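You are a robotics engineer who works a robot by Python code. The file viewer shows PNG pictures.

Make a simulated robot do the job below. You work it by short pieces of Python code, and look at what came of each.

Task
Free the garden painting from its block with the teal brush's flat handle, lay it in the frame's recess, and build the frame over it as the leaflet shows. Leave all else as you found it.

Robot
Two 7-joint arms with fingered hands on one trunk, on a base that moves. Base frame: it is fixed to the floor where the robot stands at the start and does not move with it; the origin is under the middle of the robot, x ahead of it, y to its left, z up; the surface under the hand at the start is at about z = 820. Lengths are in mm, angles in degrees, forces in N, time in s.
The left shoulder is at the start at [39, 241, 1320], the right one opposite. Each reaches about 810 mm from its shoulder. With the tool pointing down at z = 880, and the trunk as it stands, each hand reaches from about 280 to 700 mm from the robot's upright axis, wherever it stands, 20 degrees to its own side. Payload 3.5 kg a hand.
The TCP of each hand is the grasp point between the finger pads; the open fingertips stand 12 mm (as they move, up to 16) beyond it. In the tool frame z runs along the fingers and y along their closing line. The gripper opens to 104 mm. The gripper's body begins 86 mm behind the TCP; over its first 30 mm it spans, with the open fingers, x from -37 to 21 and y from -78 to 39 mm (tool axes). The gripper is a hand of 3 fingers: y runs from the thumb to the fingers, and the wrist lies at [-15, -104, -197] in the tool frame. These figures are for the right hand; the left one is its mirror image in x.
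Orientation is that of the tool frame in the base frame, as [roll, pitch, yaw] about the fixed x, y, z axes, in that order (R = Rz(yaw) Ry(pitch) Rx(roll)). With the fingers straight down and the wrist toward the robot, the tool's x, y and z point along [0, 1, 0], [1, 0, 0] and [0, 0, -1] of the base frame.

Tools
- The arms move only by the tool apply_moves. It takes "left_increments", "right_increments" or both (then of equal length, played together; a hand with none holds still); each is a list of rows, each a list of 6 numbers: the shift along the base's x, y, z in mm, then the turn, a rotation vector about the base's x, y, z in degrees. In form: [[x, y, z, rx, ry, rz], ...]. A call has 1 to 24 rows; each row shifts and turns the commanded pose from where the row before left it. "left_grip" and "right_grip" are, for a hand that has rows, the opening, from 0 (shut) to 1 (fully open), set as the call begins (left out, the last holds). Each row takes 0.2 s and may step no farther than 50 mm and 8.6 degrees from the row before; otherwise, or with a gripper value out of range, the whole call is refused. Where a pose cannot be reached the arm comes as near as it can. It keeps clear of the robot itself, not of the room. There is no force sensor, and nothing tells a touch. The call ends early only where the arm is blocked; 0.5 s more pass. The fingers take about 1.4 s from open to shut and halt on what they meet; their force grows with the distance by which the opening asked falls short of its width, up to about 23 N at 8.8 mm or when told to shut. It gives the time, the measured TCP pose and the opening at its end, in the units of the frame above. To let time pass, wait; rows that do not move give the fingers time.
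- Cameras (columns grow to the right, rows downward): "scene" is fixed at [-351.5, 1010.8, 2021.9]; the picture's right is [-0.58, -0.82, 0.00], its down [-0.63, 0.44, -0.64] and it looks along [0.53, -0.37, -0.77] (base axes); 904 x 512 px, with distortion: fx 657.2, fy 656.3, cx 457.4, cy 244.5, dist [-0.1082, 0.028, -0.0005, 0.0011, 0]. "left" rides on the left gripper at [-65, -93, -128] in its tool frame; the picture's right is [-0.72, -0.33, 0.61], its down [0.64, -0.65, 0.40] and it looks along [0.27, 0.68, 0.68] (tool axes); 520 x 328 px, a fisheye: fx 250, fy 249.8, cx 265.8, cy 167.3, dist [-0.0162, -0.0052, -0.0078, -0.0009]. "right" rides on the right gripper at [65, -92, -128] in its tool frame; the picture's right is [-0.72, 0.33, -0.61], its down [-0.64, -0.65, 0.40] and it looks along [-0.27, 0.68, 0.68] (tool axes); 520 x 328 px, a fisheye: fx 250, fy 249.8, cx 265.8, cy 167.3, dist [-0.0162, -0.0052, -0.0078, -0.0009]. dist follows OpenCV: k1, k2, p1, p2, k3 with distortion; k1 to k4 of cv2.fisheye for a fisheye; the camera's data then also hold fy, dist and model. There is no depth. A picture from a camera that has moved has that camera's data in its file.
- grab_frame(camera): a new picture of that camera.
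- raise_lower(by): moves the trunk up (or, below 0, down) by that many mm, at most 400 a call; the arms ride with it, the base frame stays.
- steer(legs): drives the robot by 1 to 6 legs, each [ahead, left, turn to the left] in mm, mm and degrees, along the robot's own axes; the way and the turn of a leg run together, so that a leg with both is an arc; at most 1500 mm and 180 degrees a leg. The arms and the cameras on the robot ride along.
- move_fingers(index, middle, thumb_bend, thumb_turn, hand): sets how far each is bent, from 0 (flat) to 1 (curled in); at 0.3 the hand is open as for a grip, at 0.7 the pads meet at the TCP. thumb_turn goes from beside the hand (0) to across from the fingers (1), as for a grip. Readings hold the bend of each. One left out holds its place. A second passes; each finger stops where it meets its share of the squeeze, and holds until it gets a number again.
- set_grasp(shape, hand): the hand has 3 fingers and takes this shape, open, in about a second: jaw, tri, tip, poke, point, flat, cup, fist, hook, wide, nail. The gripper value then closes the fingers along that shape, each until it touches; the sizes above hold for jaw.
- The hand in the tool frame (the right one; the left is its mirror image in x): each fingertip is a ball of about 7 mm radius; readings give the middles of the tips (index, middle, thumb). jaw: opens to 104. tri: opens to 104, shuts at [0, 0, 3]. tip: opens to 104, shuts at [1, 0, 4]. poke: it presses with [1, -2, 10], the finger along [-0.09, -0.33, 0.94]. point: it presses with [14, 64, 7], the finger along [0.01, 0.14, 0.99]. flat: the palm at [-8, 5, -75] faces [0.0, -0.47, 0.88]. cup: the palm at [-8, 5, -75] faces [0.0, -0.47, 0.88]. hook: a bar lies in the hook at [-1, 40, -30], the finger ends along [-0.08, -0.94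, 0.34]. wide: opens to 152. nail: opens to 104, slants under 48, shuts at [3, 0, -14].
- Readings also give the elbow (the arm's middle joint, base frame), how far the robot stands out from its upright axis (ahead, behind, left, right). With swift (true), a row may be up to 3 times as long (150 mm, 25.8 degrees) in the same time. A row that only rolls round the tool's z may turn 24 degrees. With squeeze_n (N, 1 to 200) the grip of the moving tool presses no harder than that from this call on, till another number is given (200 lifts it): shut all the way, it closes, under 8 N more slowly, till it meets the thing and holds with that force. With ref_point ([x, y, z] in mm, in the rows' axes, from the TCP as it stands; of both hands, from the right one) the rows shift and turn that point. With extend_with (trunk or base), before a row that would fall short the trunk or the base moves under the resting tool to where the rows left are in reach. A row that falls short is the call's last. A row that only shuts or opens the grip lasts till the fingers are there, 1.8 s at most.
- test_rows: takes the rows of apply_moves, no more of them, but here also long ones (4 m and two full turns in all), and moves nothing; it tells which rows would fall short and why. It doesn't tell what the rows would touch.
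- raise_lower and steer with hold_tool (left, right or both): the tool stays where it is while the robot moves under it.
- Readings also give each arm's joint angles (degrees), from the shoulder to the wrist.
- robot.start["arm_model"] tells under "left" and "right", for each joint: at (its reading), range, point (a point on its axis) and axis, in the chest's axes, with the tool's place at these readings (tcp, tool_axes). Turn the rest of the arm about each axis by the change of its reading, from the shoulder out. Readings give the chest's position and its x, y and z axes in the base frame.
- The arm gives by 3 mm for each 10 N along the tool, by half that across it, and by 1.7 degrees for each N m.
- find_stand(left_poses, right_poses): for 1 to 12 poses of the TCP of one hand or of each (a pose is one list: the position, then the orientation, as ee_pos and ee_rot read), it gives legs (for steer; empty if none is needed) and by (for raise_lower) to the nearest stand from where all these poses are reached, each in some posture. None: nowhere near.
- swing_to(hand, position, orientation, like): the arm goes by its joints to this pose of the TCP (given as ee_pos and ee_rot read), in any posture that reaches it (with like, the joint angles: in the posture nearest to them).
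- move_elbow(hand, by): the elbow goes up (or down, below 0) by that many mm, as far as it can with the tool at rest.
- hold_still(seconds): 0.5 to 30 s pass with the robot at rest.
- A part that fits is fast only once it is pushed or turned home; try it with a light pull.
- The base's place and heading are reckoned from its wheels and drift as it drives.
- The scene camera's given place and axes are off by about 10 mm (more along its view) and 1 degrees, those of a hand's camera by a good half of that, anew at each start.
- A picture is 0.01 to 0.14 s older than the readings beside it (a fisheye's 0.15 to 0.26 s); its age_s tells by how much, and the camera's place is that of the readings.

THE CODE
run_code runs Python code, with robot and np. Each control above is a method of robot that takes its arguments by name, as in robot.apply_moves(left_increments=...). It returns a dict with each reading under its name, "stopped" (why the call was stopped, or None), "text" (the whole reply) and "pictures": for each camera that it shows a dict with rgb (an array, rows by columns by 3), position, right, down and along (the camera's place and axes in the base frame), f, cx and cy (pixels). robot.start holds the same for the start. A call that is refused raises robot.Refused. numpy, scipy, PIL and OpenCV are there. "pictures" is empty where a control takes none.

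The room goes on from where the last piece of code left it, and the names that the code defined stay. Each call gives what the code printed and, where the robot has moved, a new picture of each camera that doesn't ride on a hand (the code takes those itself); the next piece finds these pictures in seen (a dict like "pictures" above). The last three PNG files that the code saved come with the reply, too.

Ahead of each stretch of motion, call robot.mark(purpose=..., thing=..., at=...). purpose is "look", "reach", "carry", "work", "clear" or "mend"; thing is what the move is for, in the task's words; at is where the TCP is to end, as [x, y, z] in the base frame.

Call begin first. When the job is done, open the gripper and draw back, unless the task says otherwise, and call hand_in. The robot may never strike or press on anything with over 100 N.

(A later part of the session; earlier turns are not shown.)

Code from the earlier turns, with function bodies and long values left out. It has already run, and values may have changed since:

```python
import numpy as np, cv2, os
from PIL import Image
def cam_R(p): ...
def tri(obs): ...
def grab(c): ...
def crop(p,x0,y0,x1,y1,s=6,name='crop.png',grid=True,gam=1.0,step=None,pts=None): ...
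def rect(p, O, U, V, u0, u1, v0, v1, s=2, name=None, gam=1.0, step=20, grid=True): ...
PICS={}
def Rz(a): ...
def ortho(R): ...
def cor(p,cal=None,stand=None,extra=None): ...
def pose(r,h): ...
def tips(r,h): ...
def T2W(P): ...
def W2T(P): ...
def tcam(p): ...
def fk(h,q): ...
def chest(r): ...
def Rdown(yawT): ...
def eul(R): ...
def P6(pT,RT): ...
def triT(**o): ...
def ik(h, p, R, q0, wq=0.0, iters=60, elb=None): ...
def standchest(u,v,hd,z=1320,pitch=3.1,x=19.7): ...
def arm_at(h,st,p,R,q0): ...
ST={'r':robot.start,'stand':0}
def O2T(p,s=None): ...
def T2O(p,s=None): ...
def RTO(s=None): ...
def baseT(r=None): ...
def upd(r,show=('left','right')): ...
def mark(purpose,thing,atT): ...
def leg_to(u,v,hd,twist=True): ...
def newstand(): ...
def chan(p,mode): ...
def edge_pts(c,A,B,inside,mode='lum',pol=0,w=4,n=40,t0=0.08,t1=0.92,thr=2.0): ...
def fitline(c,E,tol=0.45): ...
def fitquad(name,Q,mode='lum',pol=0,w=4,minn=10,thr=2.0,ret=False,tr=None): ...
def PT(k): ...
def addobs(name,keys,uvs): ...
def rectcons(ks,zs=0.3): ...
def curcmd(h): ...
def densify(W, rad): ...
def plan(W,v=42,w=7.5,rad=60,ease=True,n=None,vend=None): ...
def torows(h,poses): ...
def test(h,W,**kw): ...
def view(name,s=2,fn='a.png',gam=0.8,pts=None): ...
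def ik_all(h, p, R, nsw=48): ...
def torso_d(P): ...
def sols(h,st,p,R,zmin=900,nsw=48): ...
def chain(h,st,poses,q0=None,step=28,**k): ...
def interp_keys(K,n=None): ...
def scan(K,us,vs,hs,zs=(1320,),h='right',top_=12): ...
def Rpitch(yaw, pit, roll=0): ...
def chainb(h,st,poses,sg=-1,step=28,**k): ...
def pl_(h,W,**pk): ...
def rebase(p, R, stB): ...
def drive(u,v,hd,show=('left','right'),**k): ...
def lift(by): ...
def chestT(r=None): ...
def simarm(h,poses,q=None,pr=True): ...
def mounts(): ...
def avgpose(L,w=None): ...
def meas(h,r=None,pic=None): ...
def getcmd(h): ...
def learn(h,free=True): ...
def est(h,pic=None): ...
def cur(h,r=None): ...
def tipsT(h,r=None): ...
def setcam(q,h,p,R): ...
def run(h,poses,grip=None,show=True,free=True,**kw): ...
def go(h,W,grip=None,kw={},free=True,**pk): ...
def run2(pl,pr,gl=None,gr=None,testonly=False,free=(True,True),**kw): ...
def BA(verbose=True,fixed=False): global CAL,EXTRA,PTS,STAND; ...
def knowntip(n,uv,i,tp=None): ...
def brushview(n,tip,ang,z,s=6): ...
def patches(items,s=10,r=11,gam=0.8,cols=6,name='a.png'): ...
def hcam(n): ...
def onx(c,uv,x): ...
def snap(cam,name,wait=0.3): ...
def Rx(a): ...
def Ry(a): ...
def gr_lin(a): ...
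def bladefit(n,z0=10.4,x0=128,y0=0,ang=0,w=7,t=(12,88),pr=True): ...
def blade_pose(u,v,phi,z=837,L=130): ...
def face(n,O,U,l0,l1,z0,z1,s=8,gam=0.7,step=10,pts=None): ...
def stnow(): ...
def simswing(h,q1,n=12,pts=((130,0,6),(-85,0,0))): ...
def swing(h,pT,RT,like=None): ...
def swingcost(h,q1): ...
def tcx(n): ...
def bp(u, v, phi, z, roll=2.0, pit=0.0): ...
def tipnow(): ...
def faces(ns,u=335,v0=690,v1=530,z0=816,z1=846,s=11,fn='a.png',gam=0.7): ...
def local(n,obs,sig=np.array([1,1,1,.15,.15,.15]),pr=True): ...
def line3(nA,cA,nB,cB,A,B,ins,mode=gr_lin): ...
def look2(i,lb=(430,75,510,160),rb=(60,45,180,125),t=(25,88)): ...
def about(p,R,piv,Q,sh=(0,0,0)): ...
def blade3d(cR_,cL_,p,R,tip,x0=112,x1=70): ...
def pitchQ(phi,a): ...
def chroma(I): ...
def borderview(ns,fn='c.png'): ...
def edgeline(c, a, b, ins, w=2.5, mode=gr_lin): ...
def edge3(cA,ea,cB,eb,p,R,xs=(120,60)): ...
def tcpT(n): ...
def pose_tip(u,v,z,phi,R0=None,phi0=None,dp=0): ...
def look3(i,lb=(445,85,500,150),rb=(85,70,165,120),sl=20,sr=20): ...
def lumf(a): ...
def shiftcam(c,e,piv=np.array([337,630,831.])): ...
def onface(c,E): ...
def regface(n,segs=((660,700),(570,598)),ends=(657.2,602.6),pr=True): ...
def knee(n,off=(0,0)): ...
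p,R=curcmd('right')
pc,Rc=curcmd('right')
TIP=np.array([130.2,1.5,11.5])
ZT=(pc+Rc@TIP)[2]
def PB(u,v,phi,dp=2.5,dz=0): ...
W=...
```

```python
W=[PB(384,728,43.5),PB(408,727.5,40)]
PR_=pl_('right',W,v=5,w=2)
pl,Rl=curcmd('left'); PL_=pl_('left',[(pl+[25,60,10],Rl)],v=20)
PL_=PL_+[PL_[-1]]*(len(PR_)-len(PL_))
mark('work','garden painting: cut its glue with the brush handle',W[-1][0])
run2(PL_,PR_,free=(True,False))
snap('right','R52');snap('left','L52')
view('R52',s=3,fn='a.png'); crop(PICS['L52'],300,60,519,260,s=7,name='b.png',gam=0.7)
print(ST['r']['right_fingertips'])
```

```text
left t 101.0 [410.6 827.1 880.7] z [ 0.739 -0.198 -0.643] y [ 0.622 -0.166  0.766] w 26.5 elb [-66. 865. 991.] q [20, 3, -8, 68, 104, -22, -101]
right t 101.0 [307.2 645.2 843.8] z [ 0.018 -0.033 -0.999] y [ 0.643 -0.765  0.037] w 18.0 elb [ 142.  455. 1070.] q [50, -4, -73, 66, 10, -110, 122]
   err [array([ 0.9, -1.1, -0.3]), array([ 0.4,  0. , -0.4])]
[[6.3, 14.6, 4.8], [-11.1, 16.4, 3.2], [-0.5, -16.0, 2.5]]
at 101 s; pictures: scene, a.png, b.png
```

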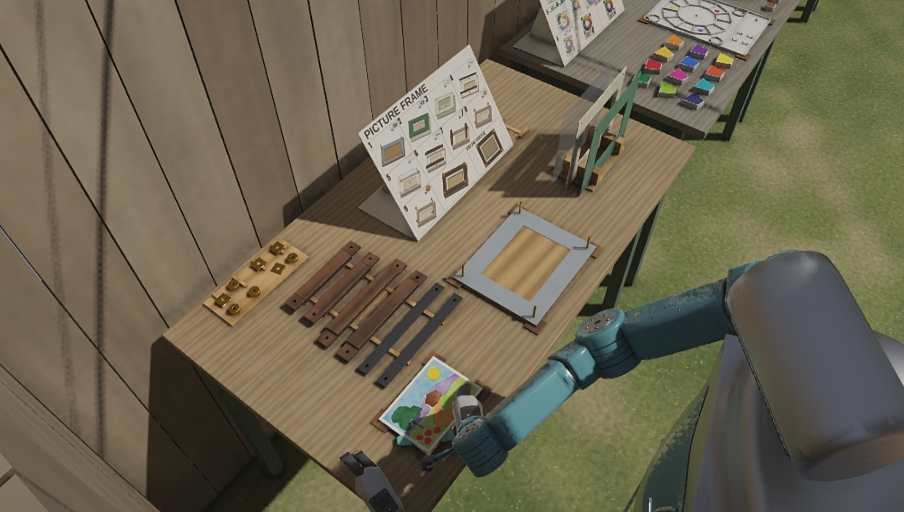

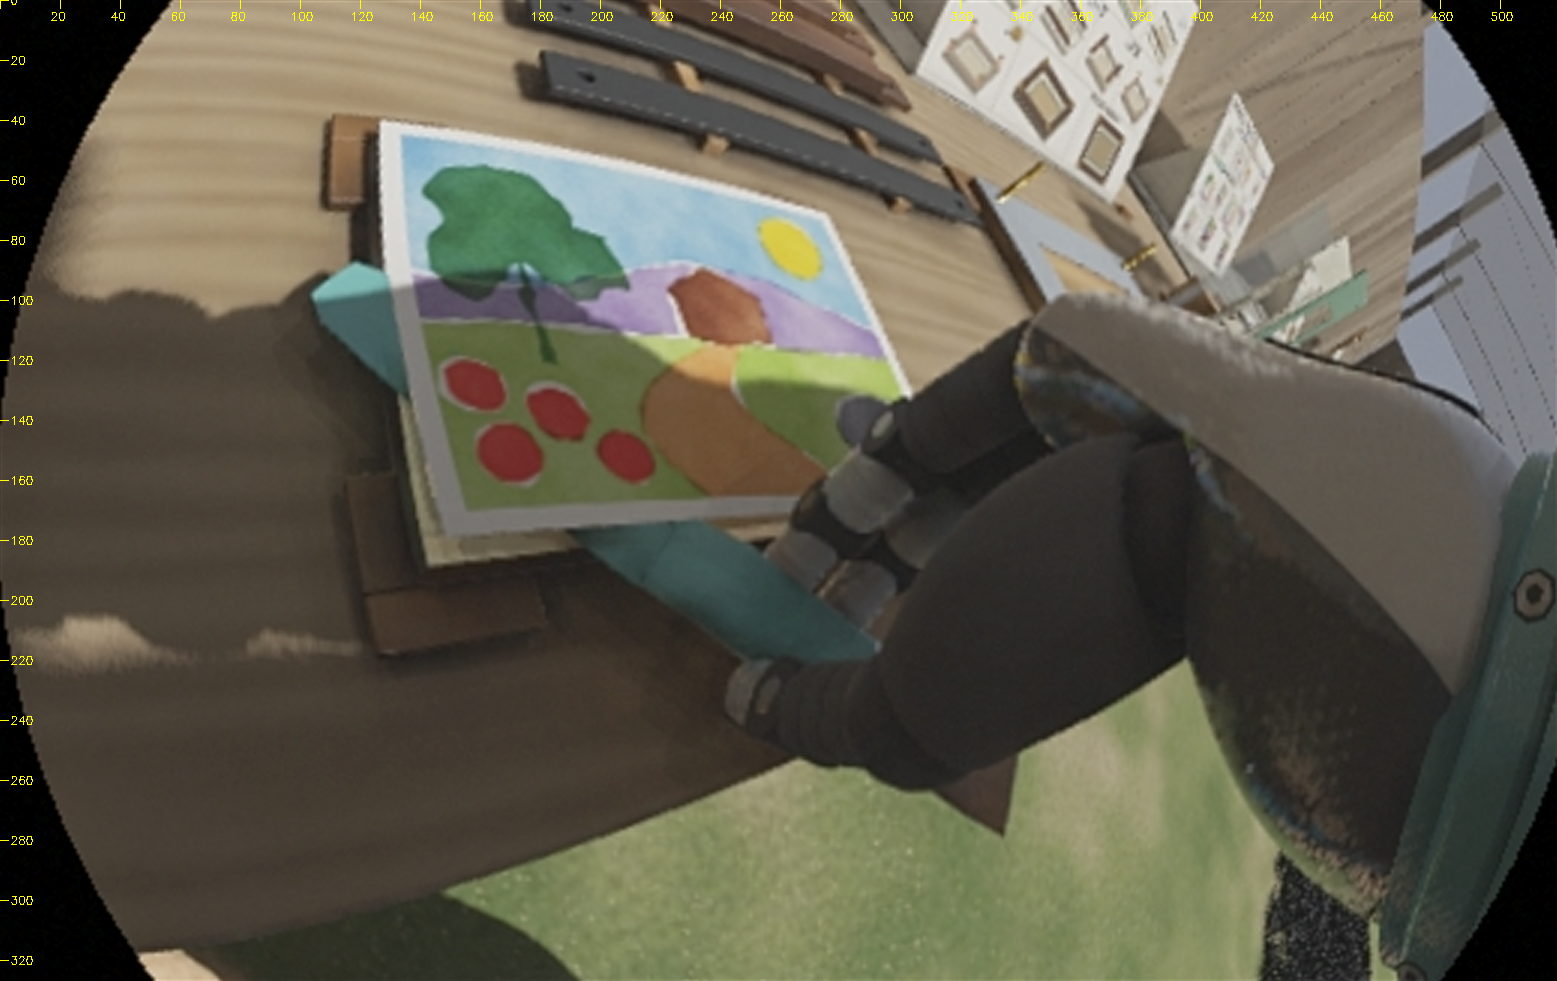

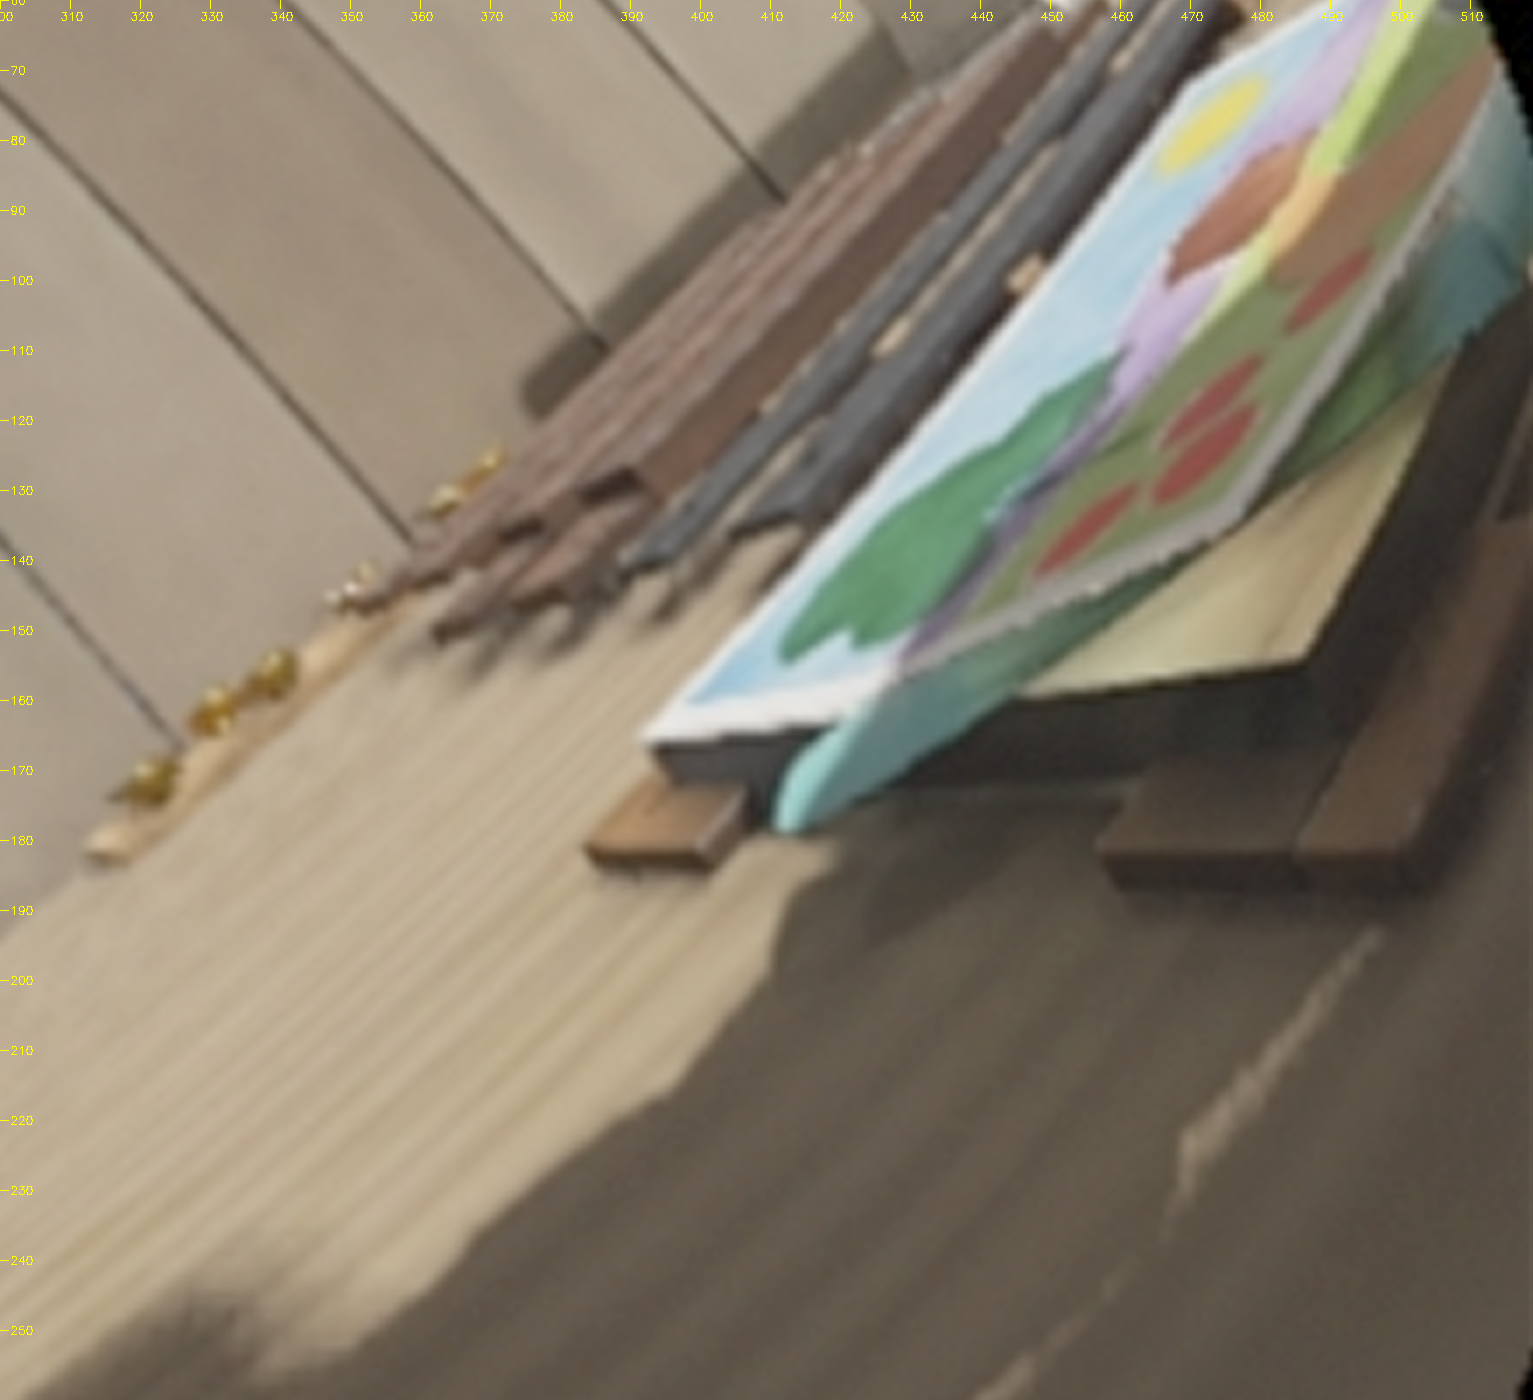

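```python
crop(PICS['R52'],165,0,335,85,s=11,name='a.png',gam=0.6,step=10)
crop(PICS['L52'],355,90,465,160,s=14,name='b.png',gam=0.6,step=5)
view('R28',s=3,fn='c.png')
```

```text
at 101 s; pictures: a.png, b.png, c.png
```

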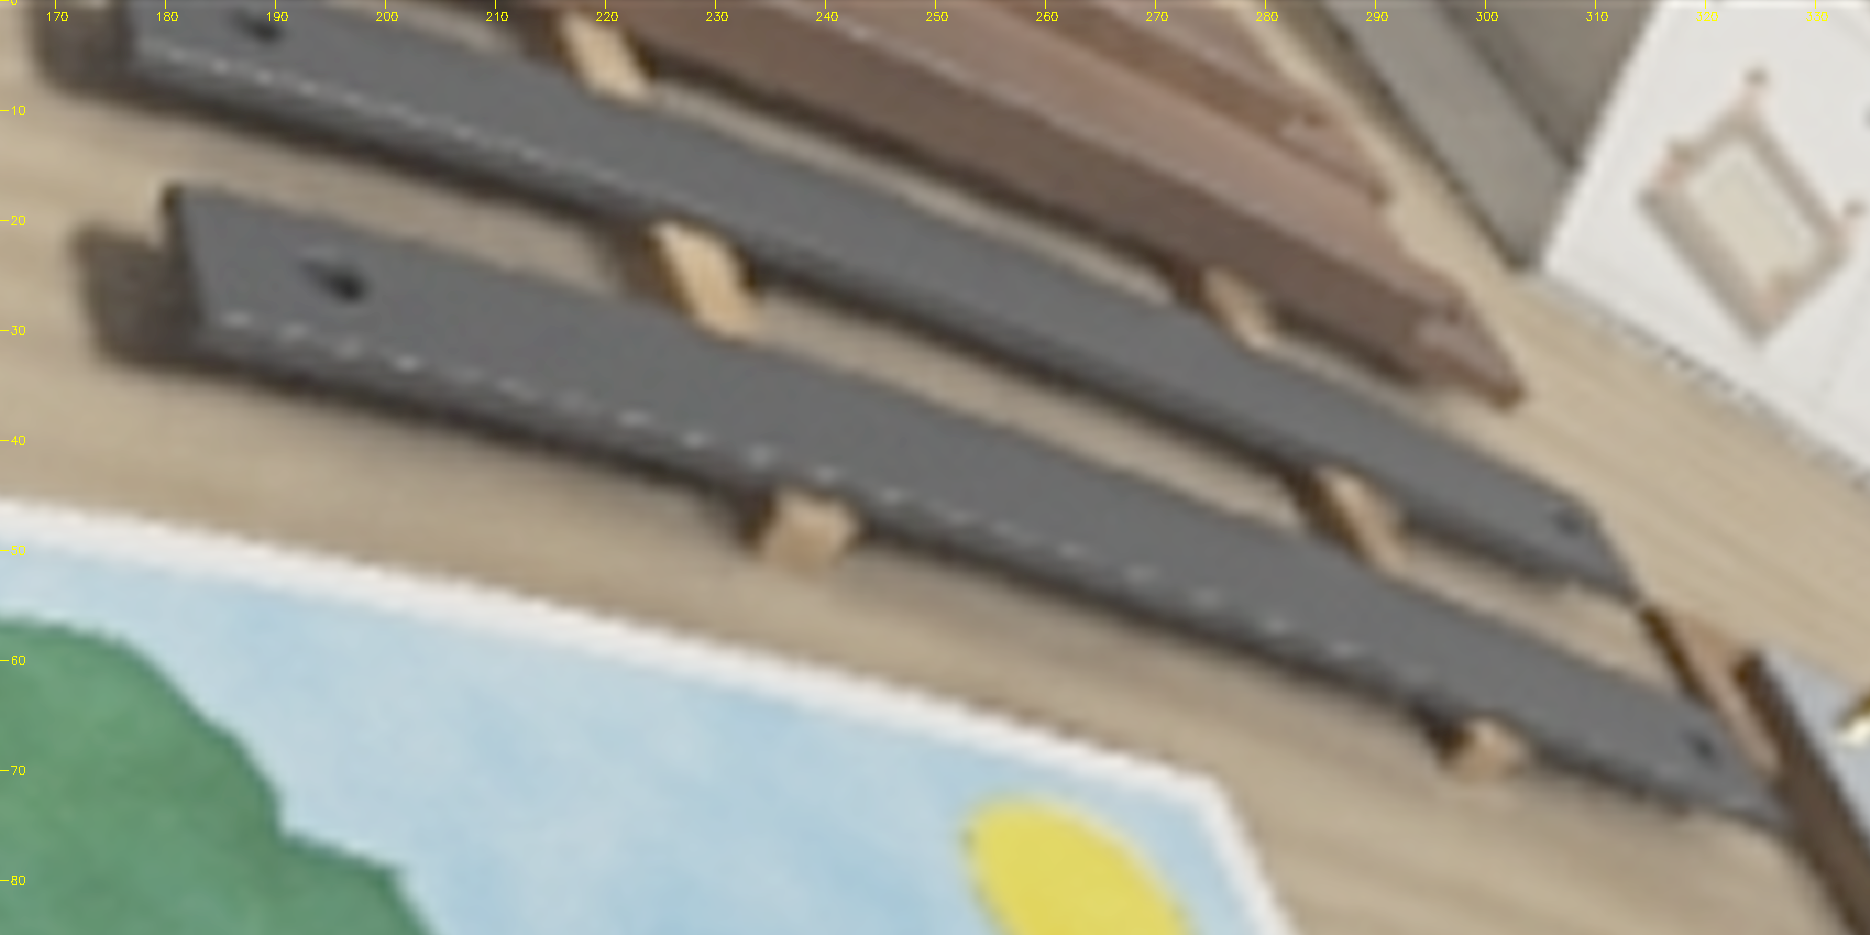

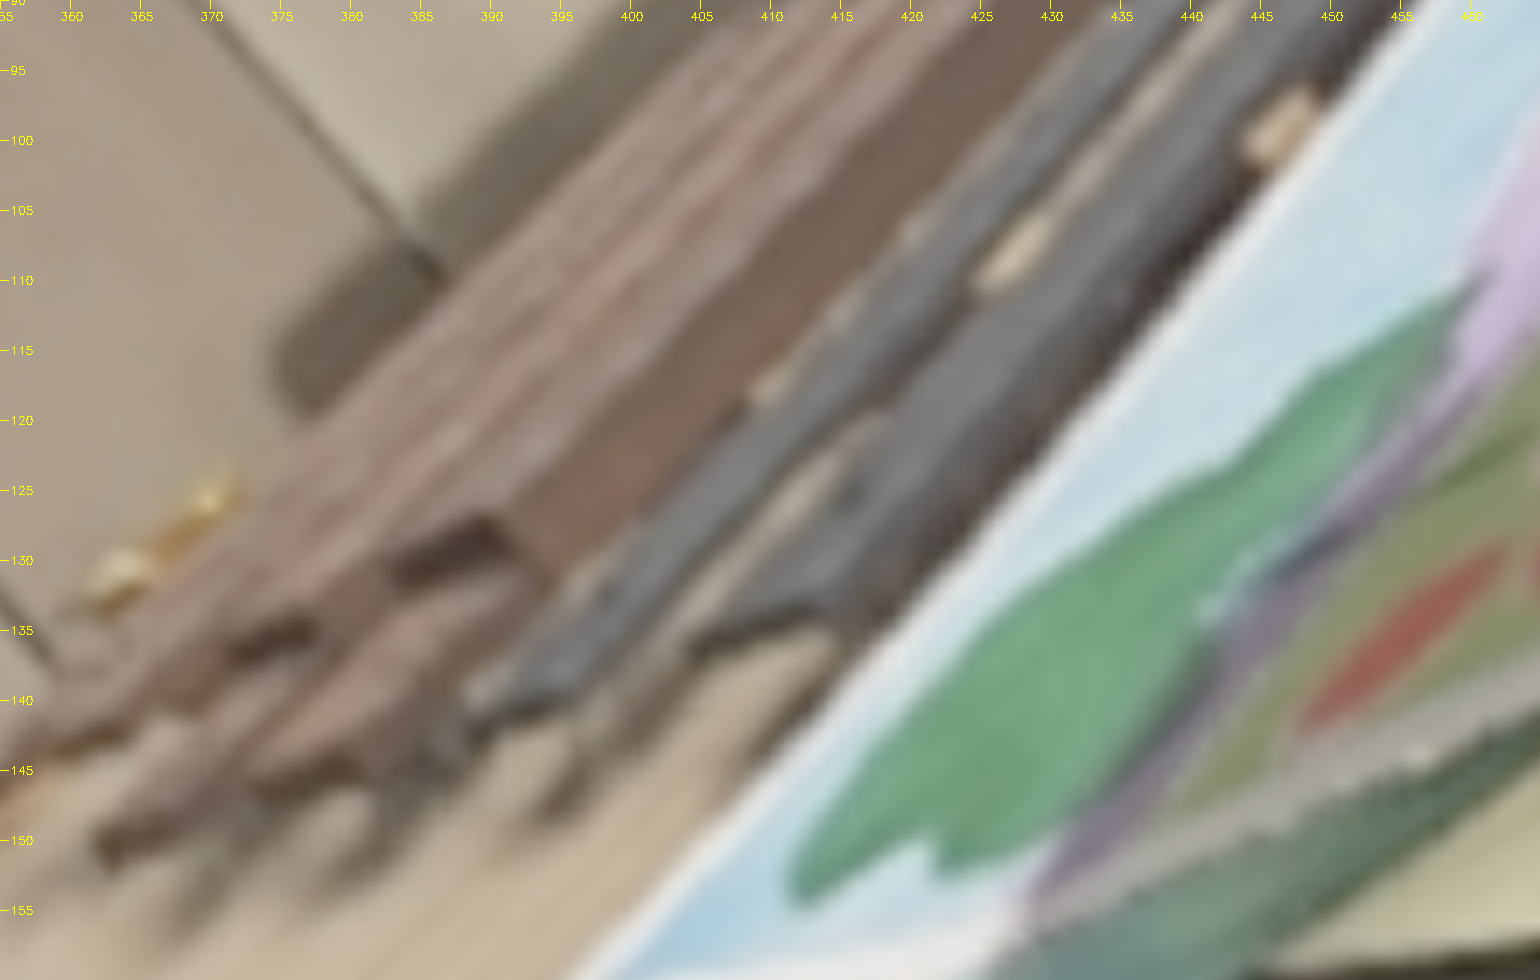

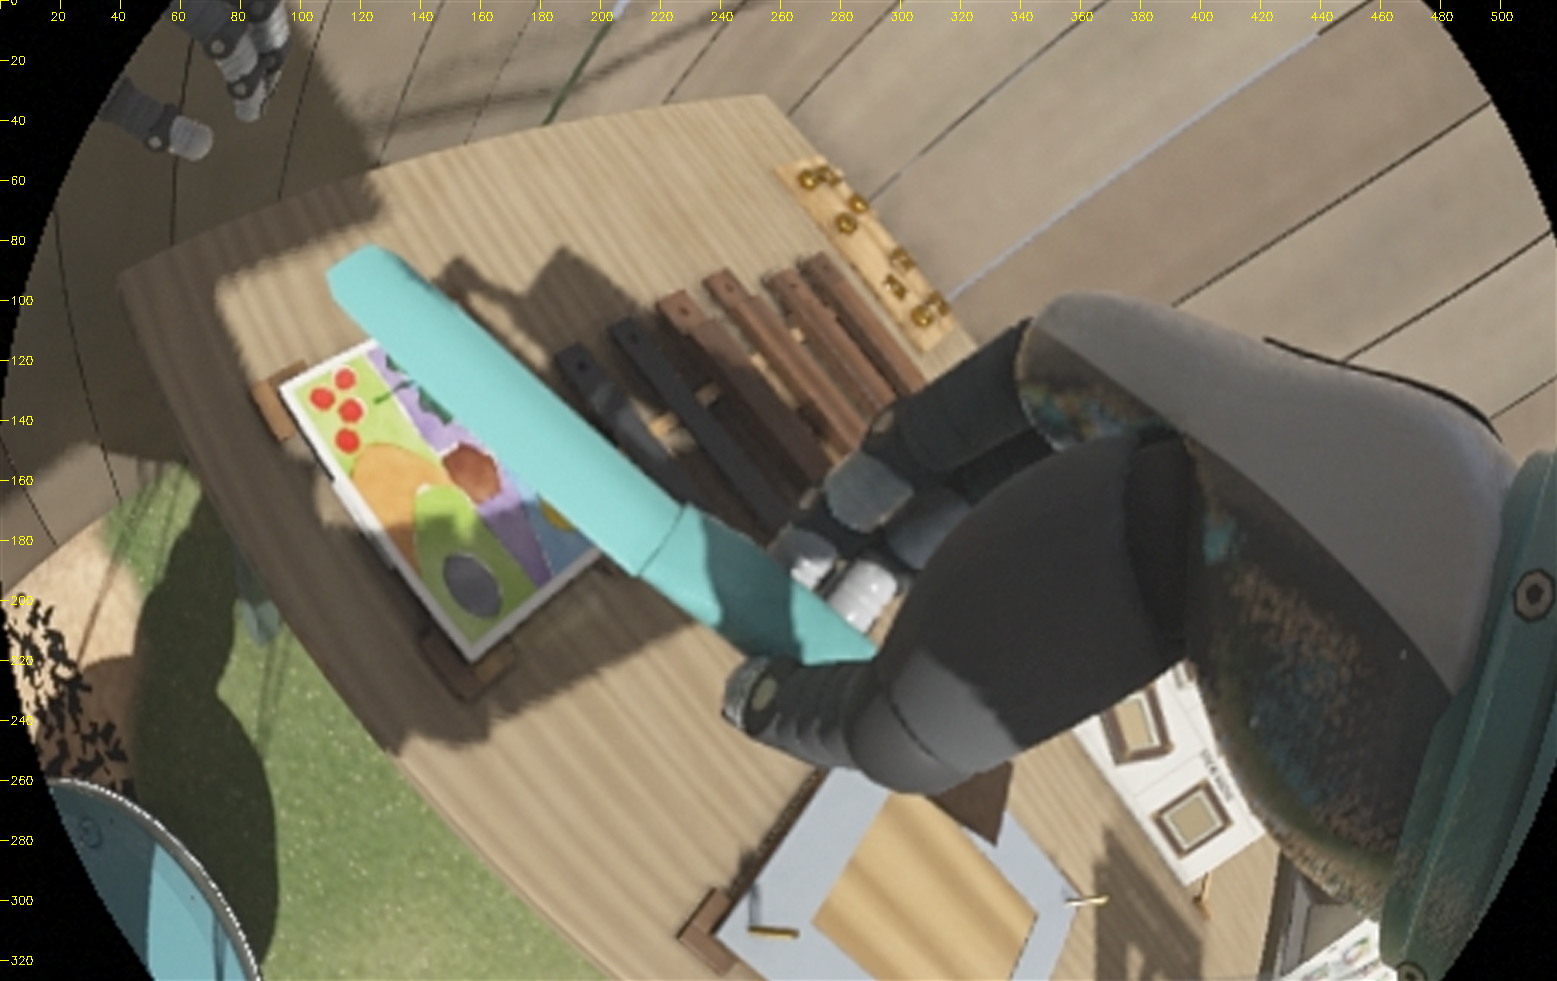

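```python
for k,ob in {'hole1L':dict(R52=(195.5,25.5),L52=(415.3,124.8),R28=(193.3,122.5)),'hole2L':dict(R52=(188.3,2),L52=(398.3,132.5),R28=(211,112.7)),'aFL':dict(R52=(127,40.5),L52=(391.5,165.5))}.items():
    X,e=tri([(tcx(n),uv) for n,uv in ob.items()]); print(k,X.round(1),np.round(e,1).tolist())
K=[(385,703,44,2.5),(365,662,48,2.5),(362,622,53,2.5),(362,590,60,2.5),(368,573,76,2.5),(385,569,90,2.8),(425,569,97,3.8),(438,574,112,5.2),(437,600,125,5.2),(436,660,128,5.2),(436,726,132,5.2),(402,727,136,5.2)]
W=[PB(*k) for k in K]
for k,w in zip(K,W): print(k,w[0].round(0),'rear',(w[0]+w[1]@np.array([-81,0,1])).round(0))
test('right',W,v=45,w=8,rad=8)
```

```text
hole1L [505.4 639.8 833. ] [[-0.6, 0.8], [-0.1, -0.5], [0.3, -0.2]]
hole2L [556.1 639.5 832.8] [[-0.8, 0.8], [-0.6, -0.7], [0.2, 0.2]]
aFL [466.4 714.6 830.4] [[-0.4, -0.3], [0.4, -0.2]]
(385, 703, 44, 2.5) [290. 614. 844.] rear [232. 558. 843.]
(365, 662, 48, 2.5) [277. 567. 844.] rear [222. 506. 843.]
(362, 622, 53, 2.5) [282. 519. 844.] rear [233. 455. 843.]
(362, 590, 60, 2.5) [295. 478. 844.] rear [255. 408. 843.]
(368, 573, 76, 2.5) [335. 447. 844.] rear [315. 369. 843.]
(385, 569, 90, 2.8) [383. 439. 844.] rear [383. 358. 844.]
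(425, 569, 97, 3.8) [439. 440. 847.] rear [449. 360. 848.]
(438, 574, 112, 5.2) [485. 453. 850.] rear [515. 378. 853.]
(437, 600, 125, 5.2) [510. 493. 850.] rear [556. 427. 853.]
(436, 660, 128, 5.2) [514. 557. 850.] rear [564. 493. 853.]
(436, 726, 132, 5.2) [521. 629. 850.] rear [575. 568. 853.]
(402, 727, 136, 5.2) [494. 636. 850.] rear [552. 580. 853.]
17 rows: every row is in reach
right fingertips at the last pose, as now bent (base frame): [[228.0, 772.0, 846.0], [244.0, 767.0, 848.0], [222.0, 741.0, 846.0]]
at 101 s; pictures: scene
```

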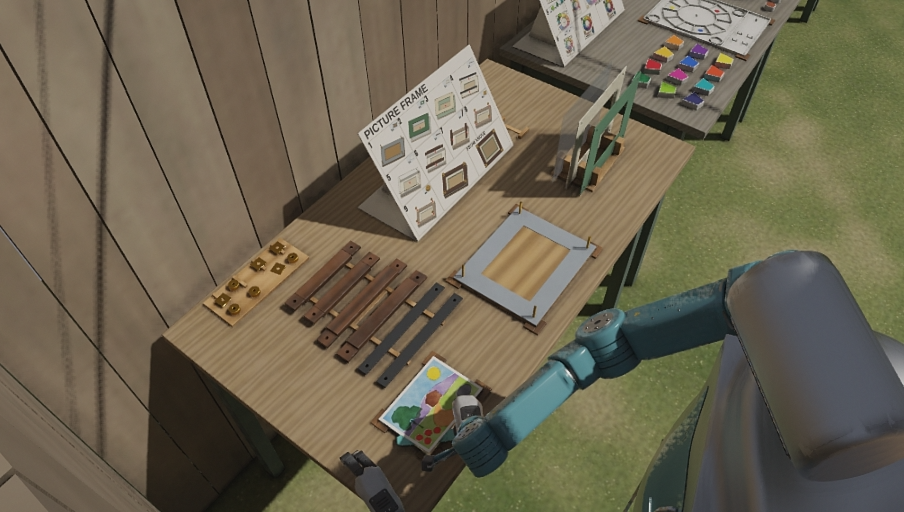

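```python
W1=[PB(384,704,44,2.3),PB(362,665,48,1.8),PB(358,640,50,1.6)]
W2=[PB(358,590,52,1.6),PB(359,574,60,1.6),PB(366,565,78,1.7),PB(382,563,90,1.8)]
A=pl_('right',W1,v=16,w=4,rad=15,ease=False)
B=plan([A[-1]]+W2,v=6.5,w=3.0,rad=8,ease=False)
print(len(A),len(B))
rows,_=torows('right',(A+B)[1::2]); print(robot.test_rows(right_increments=rows)['text'])
```

```text
7 28
every row is in reach
right fingertips at the last pose, as now bent (base frame): [[198.0, 535.0, 839.0], [205.0, 519.0, 840.0], [171.0, 518.0, 839.0]]
at 101 s; pictures: scene
```

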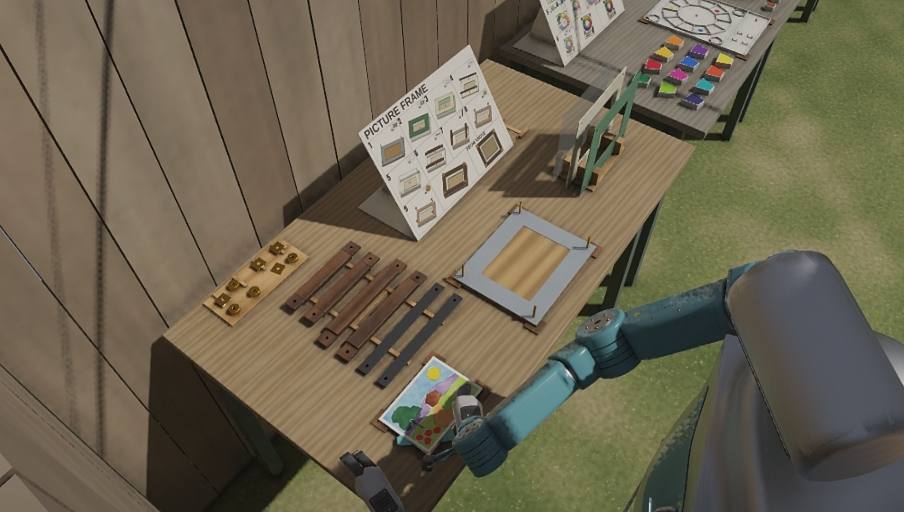

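```python
mark('work','garden painting: cut its glue with the brush handle',B[8][0])
run('right',A+B[:9],free=False)
snap('right','R53')
crop(PICS['R53'],30,20,330,260,s=6,name='a.png',gam=0.7)
print(ST['r']['right_fingertips'])
```

```text
right t 104.7 [278.3 485.8 841.7] z [ 0.03  -0.01  -0.999] y [ 0.797 -0.603  0.03 ] w 18.0 elb [ 145.  263. 1070.] q [44, 33, -79, 110, 12, -108, 120]
   err [-0.3  0.9 -0.1] [ 0.18  0.12 -0.21]
[[6.3, 14.6, 4.8], [-11.1, 16.4, 3.2], [-0.4, -16.4, 2.8]]
at 105 s; pictures: scene, a.png
```

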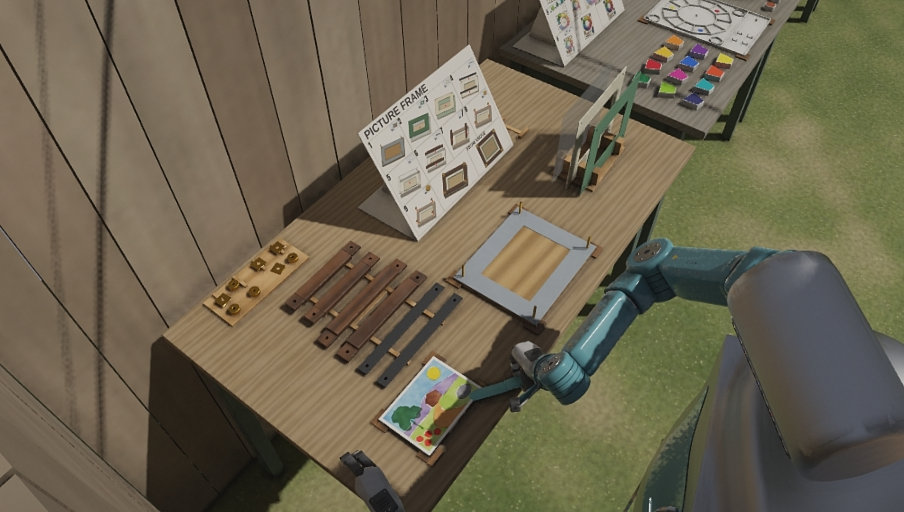

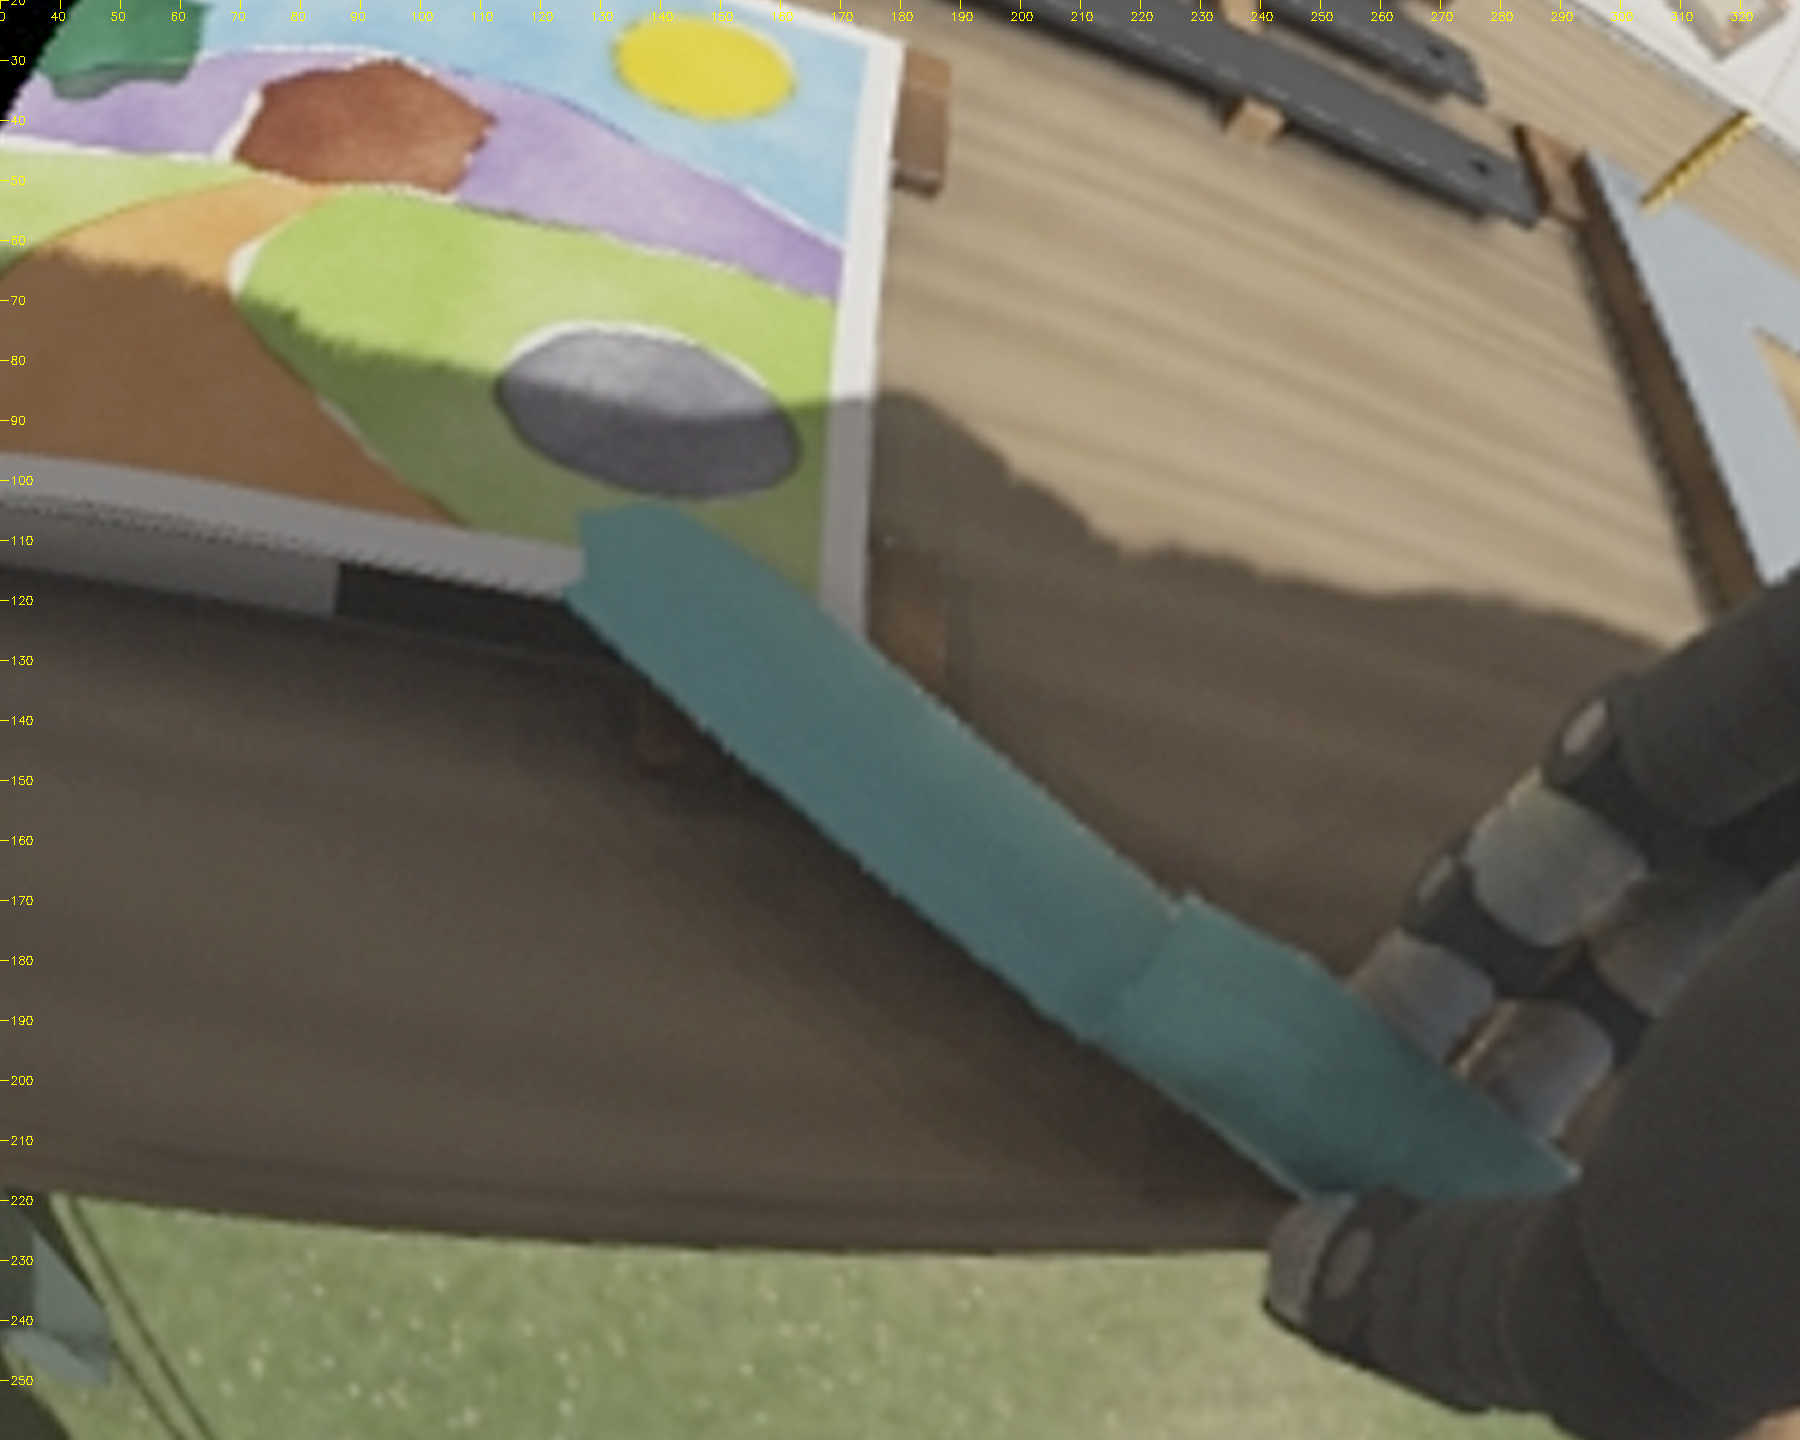

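```python
snap('left','L53')
faces(['R53'],u=337,v0=690,v1=530,z0=818,z1=850,s=12,fn='a.png',gam=0.6)
crop(PICS['L53'],380,20,519,190,s=10,name='b.png',gam=0.7)
L=[]
for n in ['L37','L48','L49','L50','L51']:
    I=rect(tcam(n),[337,0,841],[0,-1,0],[0,0,-1],-725,-565,0,12,12,gam=0.6)
    V=cv2.resize(I,None,fx=1,fy=2.5,interpolation=cv2.INTER_CUBIC)
    for v in range(570,730,10): cv2.putText(V,str(v),(int((725-v)*12)-10,20),0,0.4,(0,0,0))
    cv2.putText(V,n,(5,60),0,0.7,(0,0,0),2); L.append(V)
Image.fromarray(np.vstack(L)).save('c.png')
```

```text
at 105 s; pictures: a.png, b.png, c.png
```

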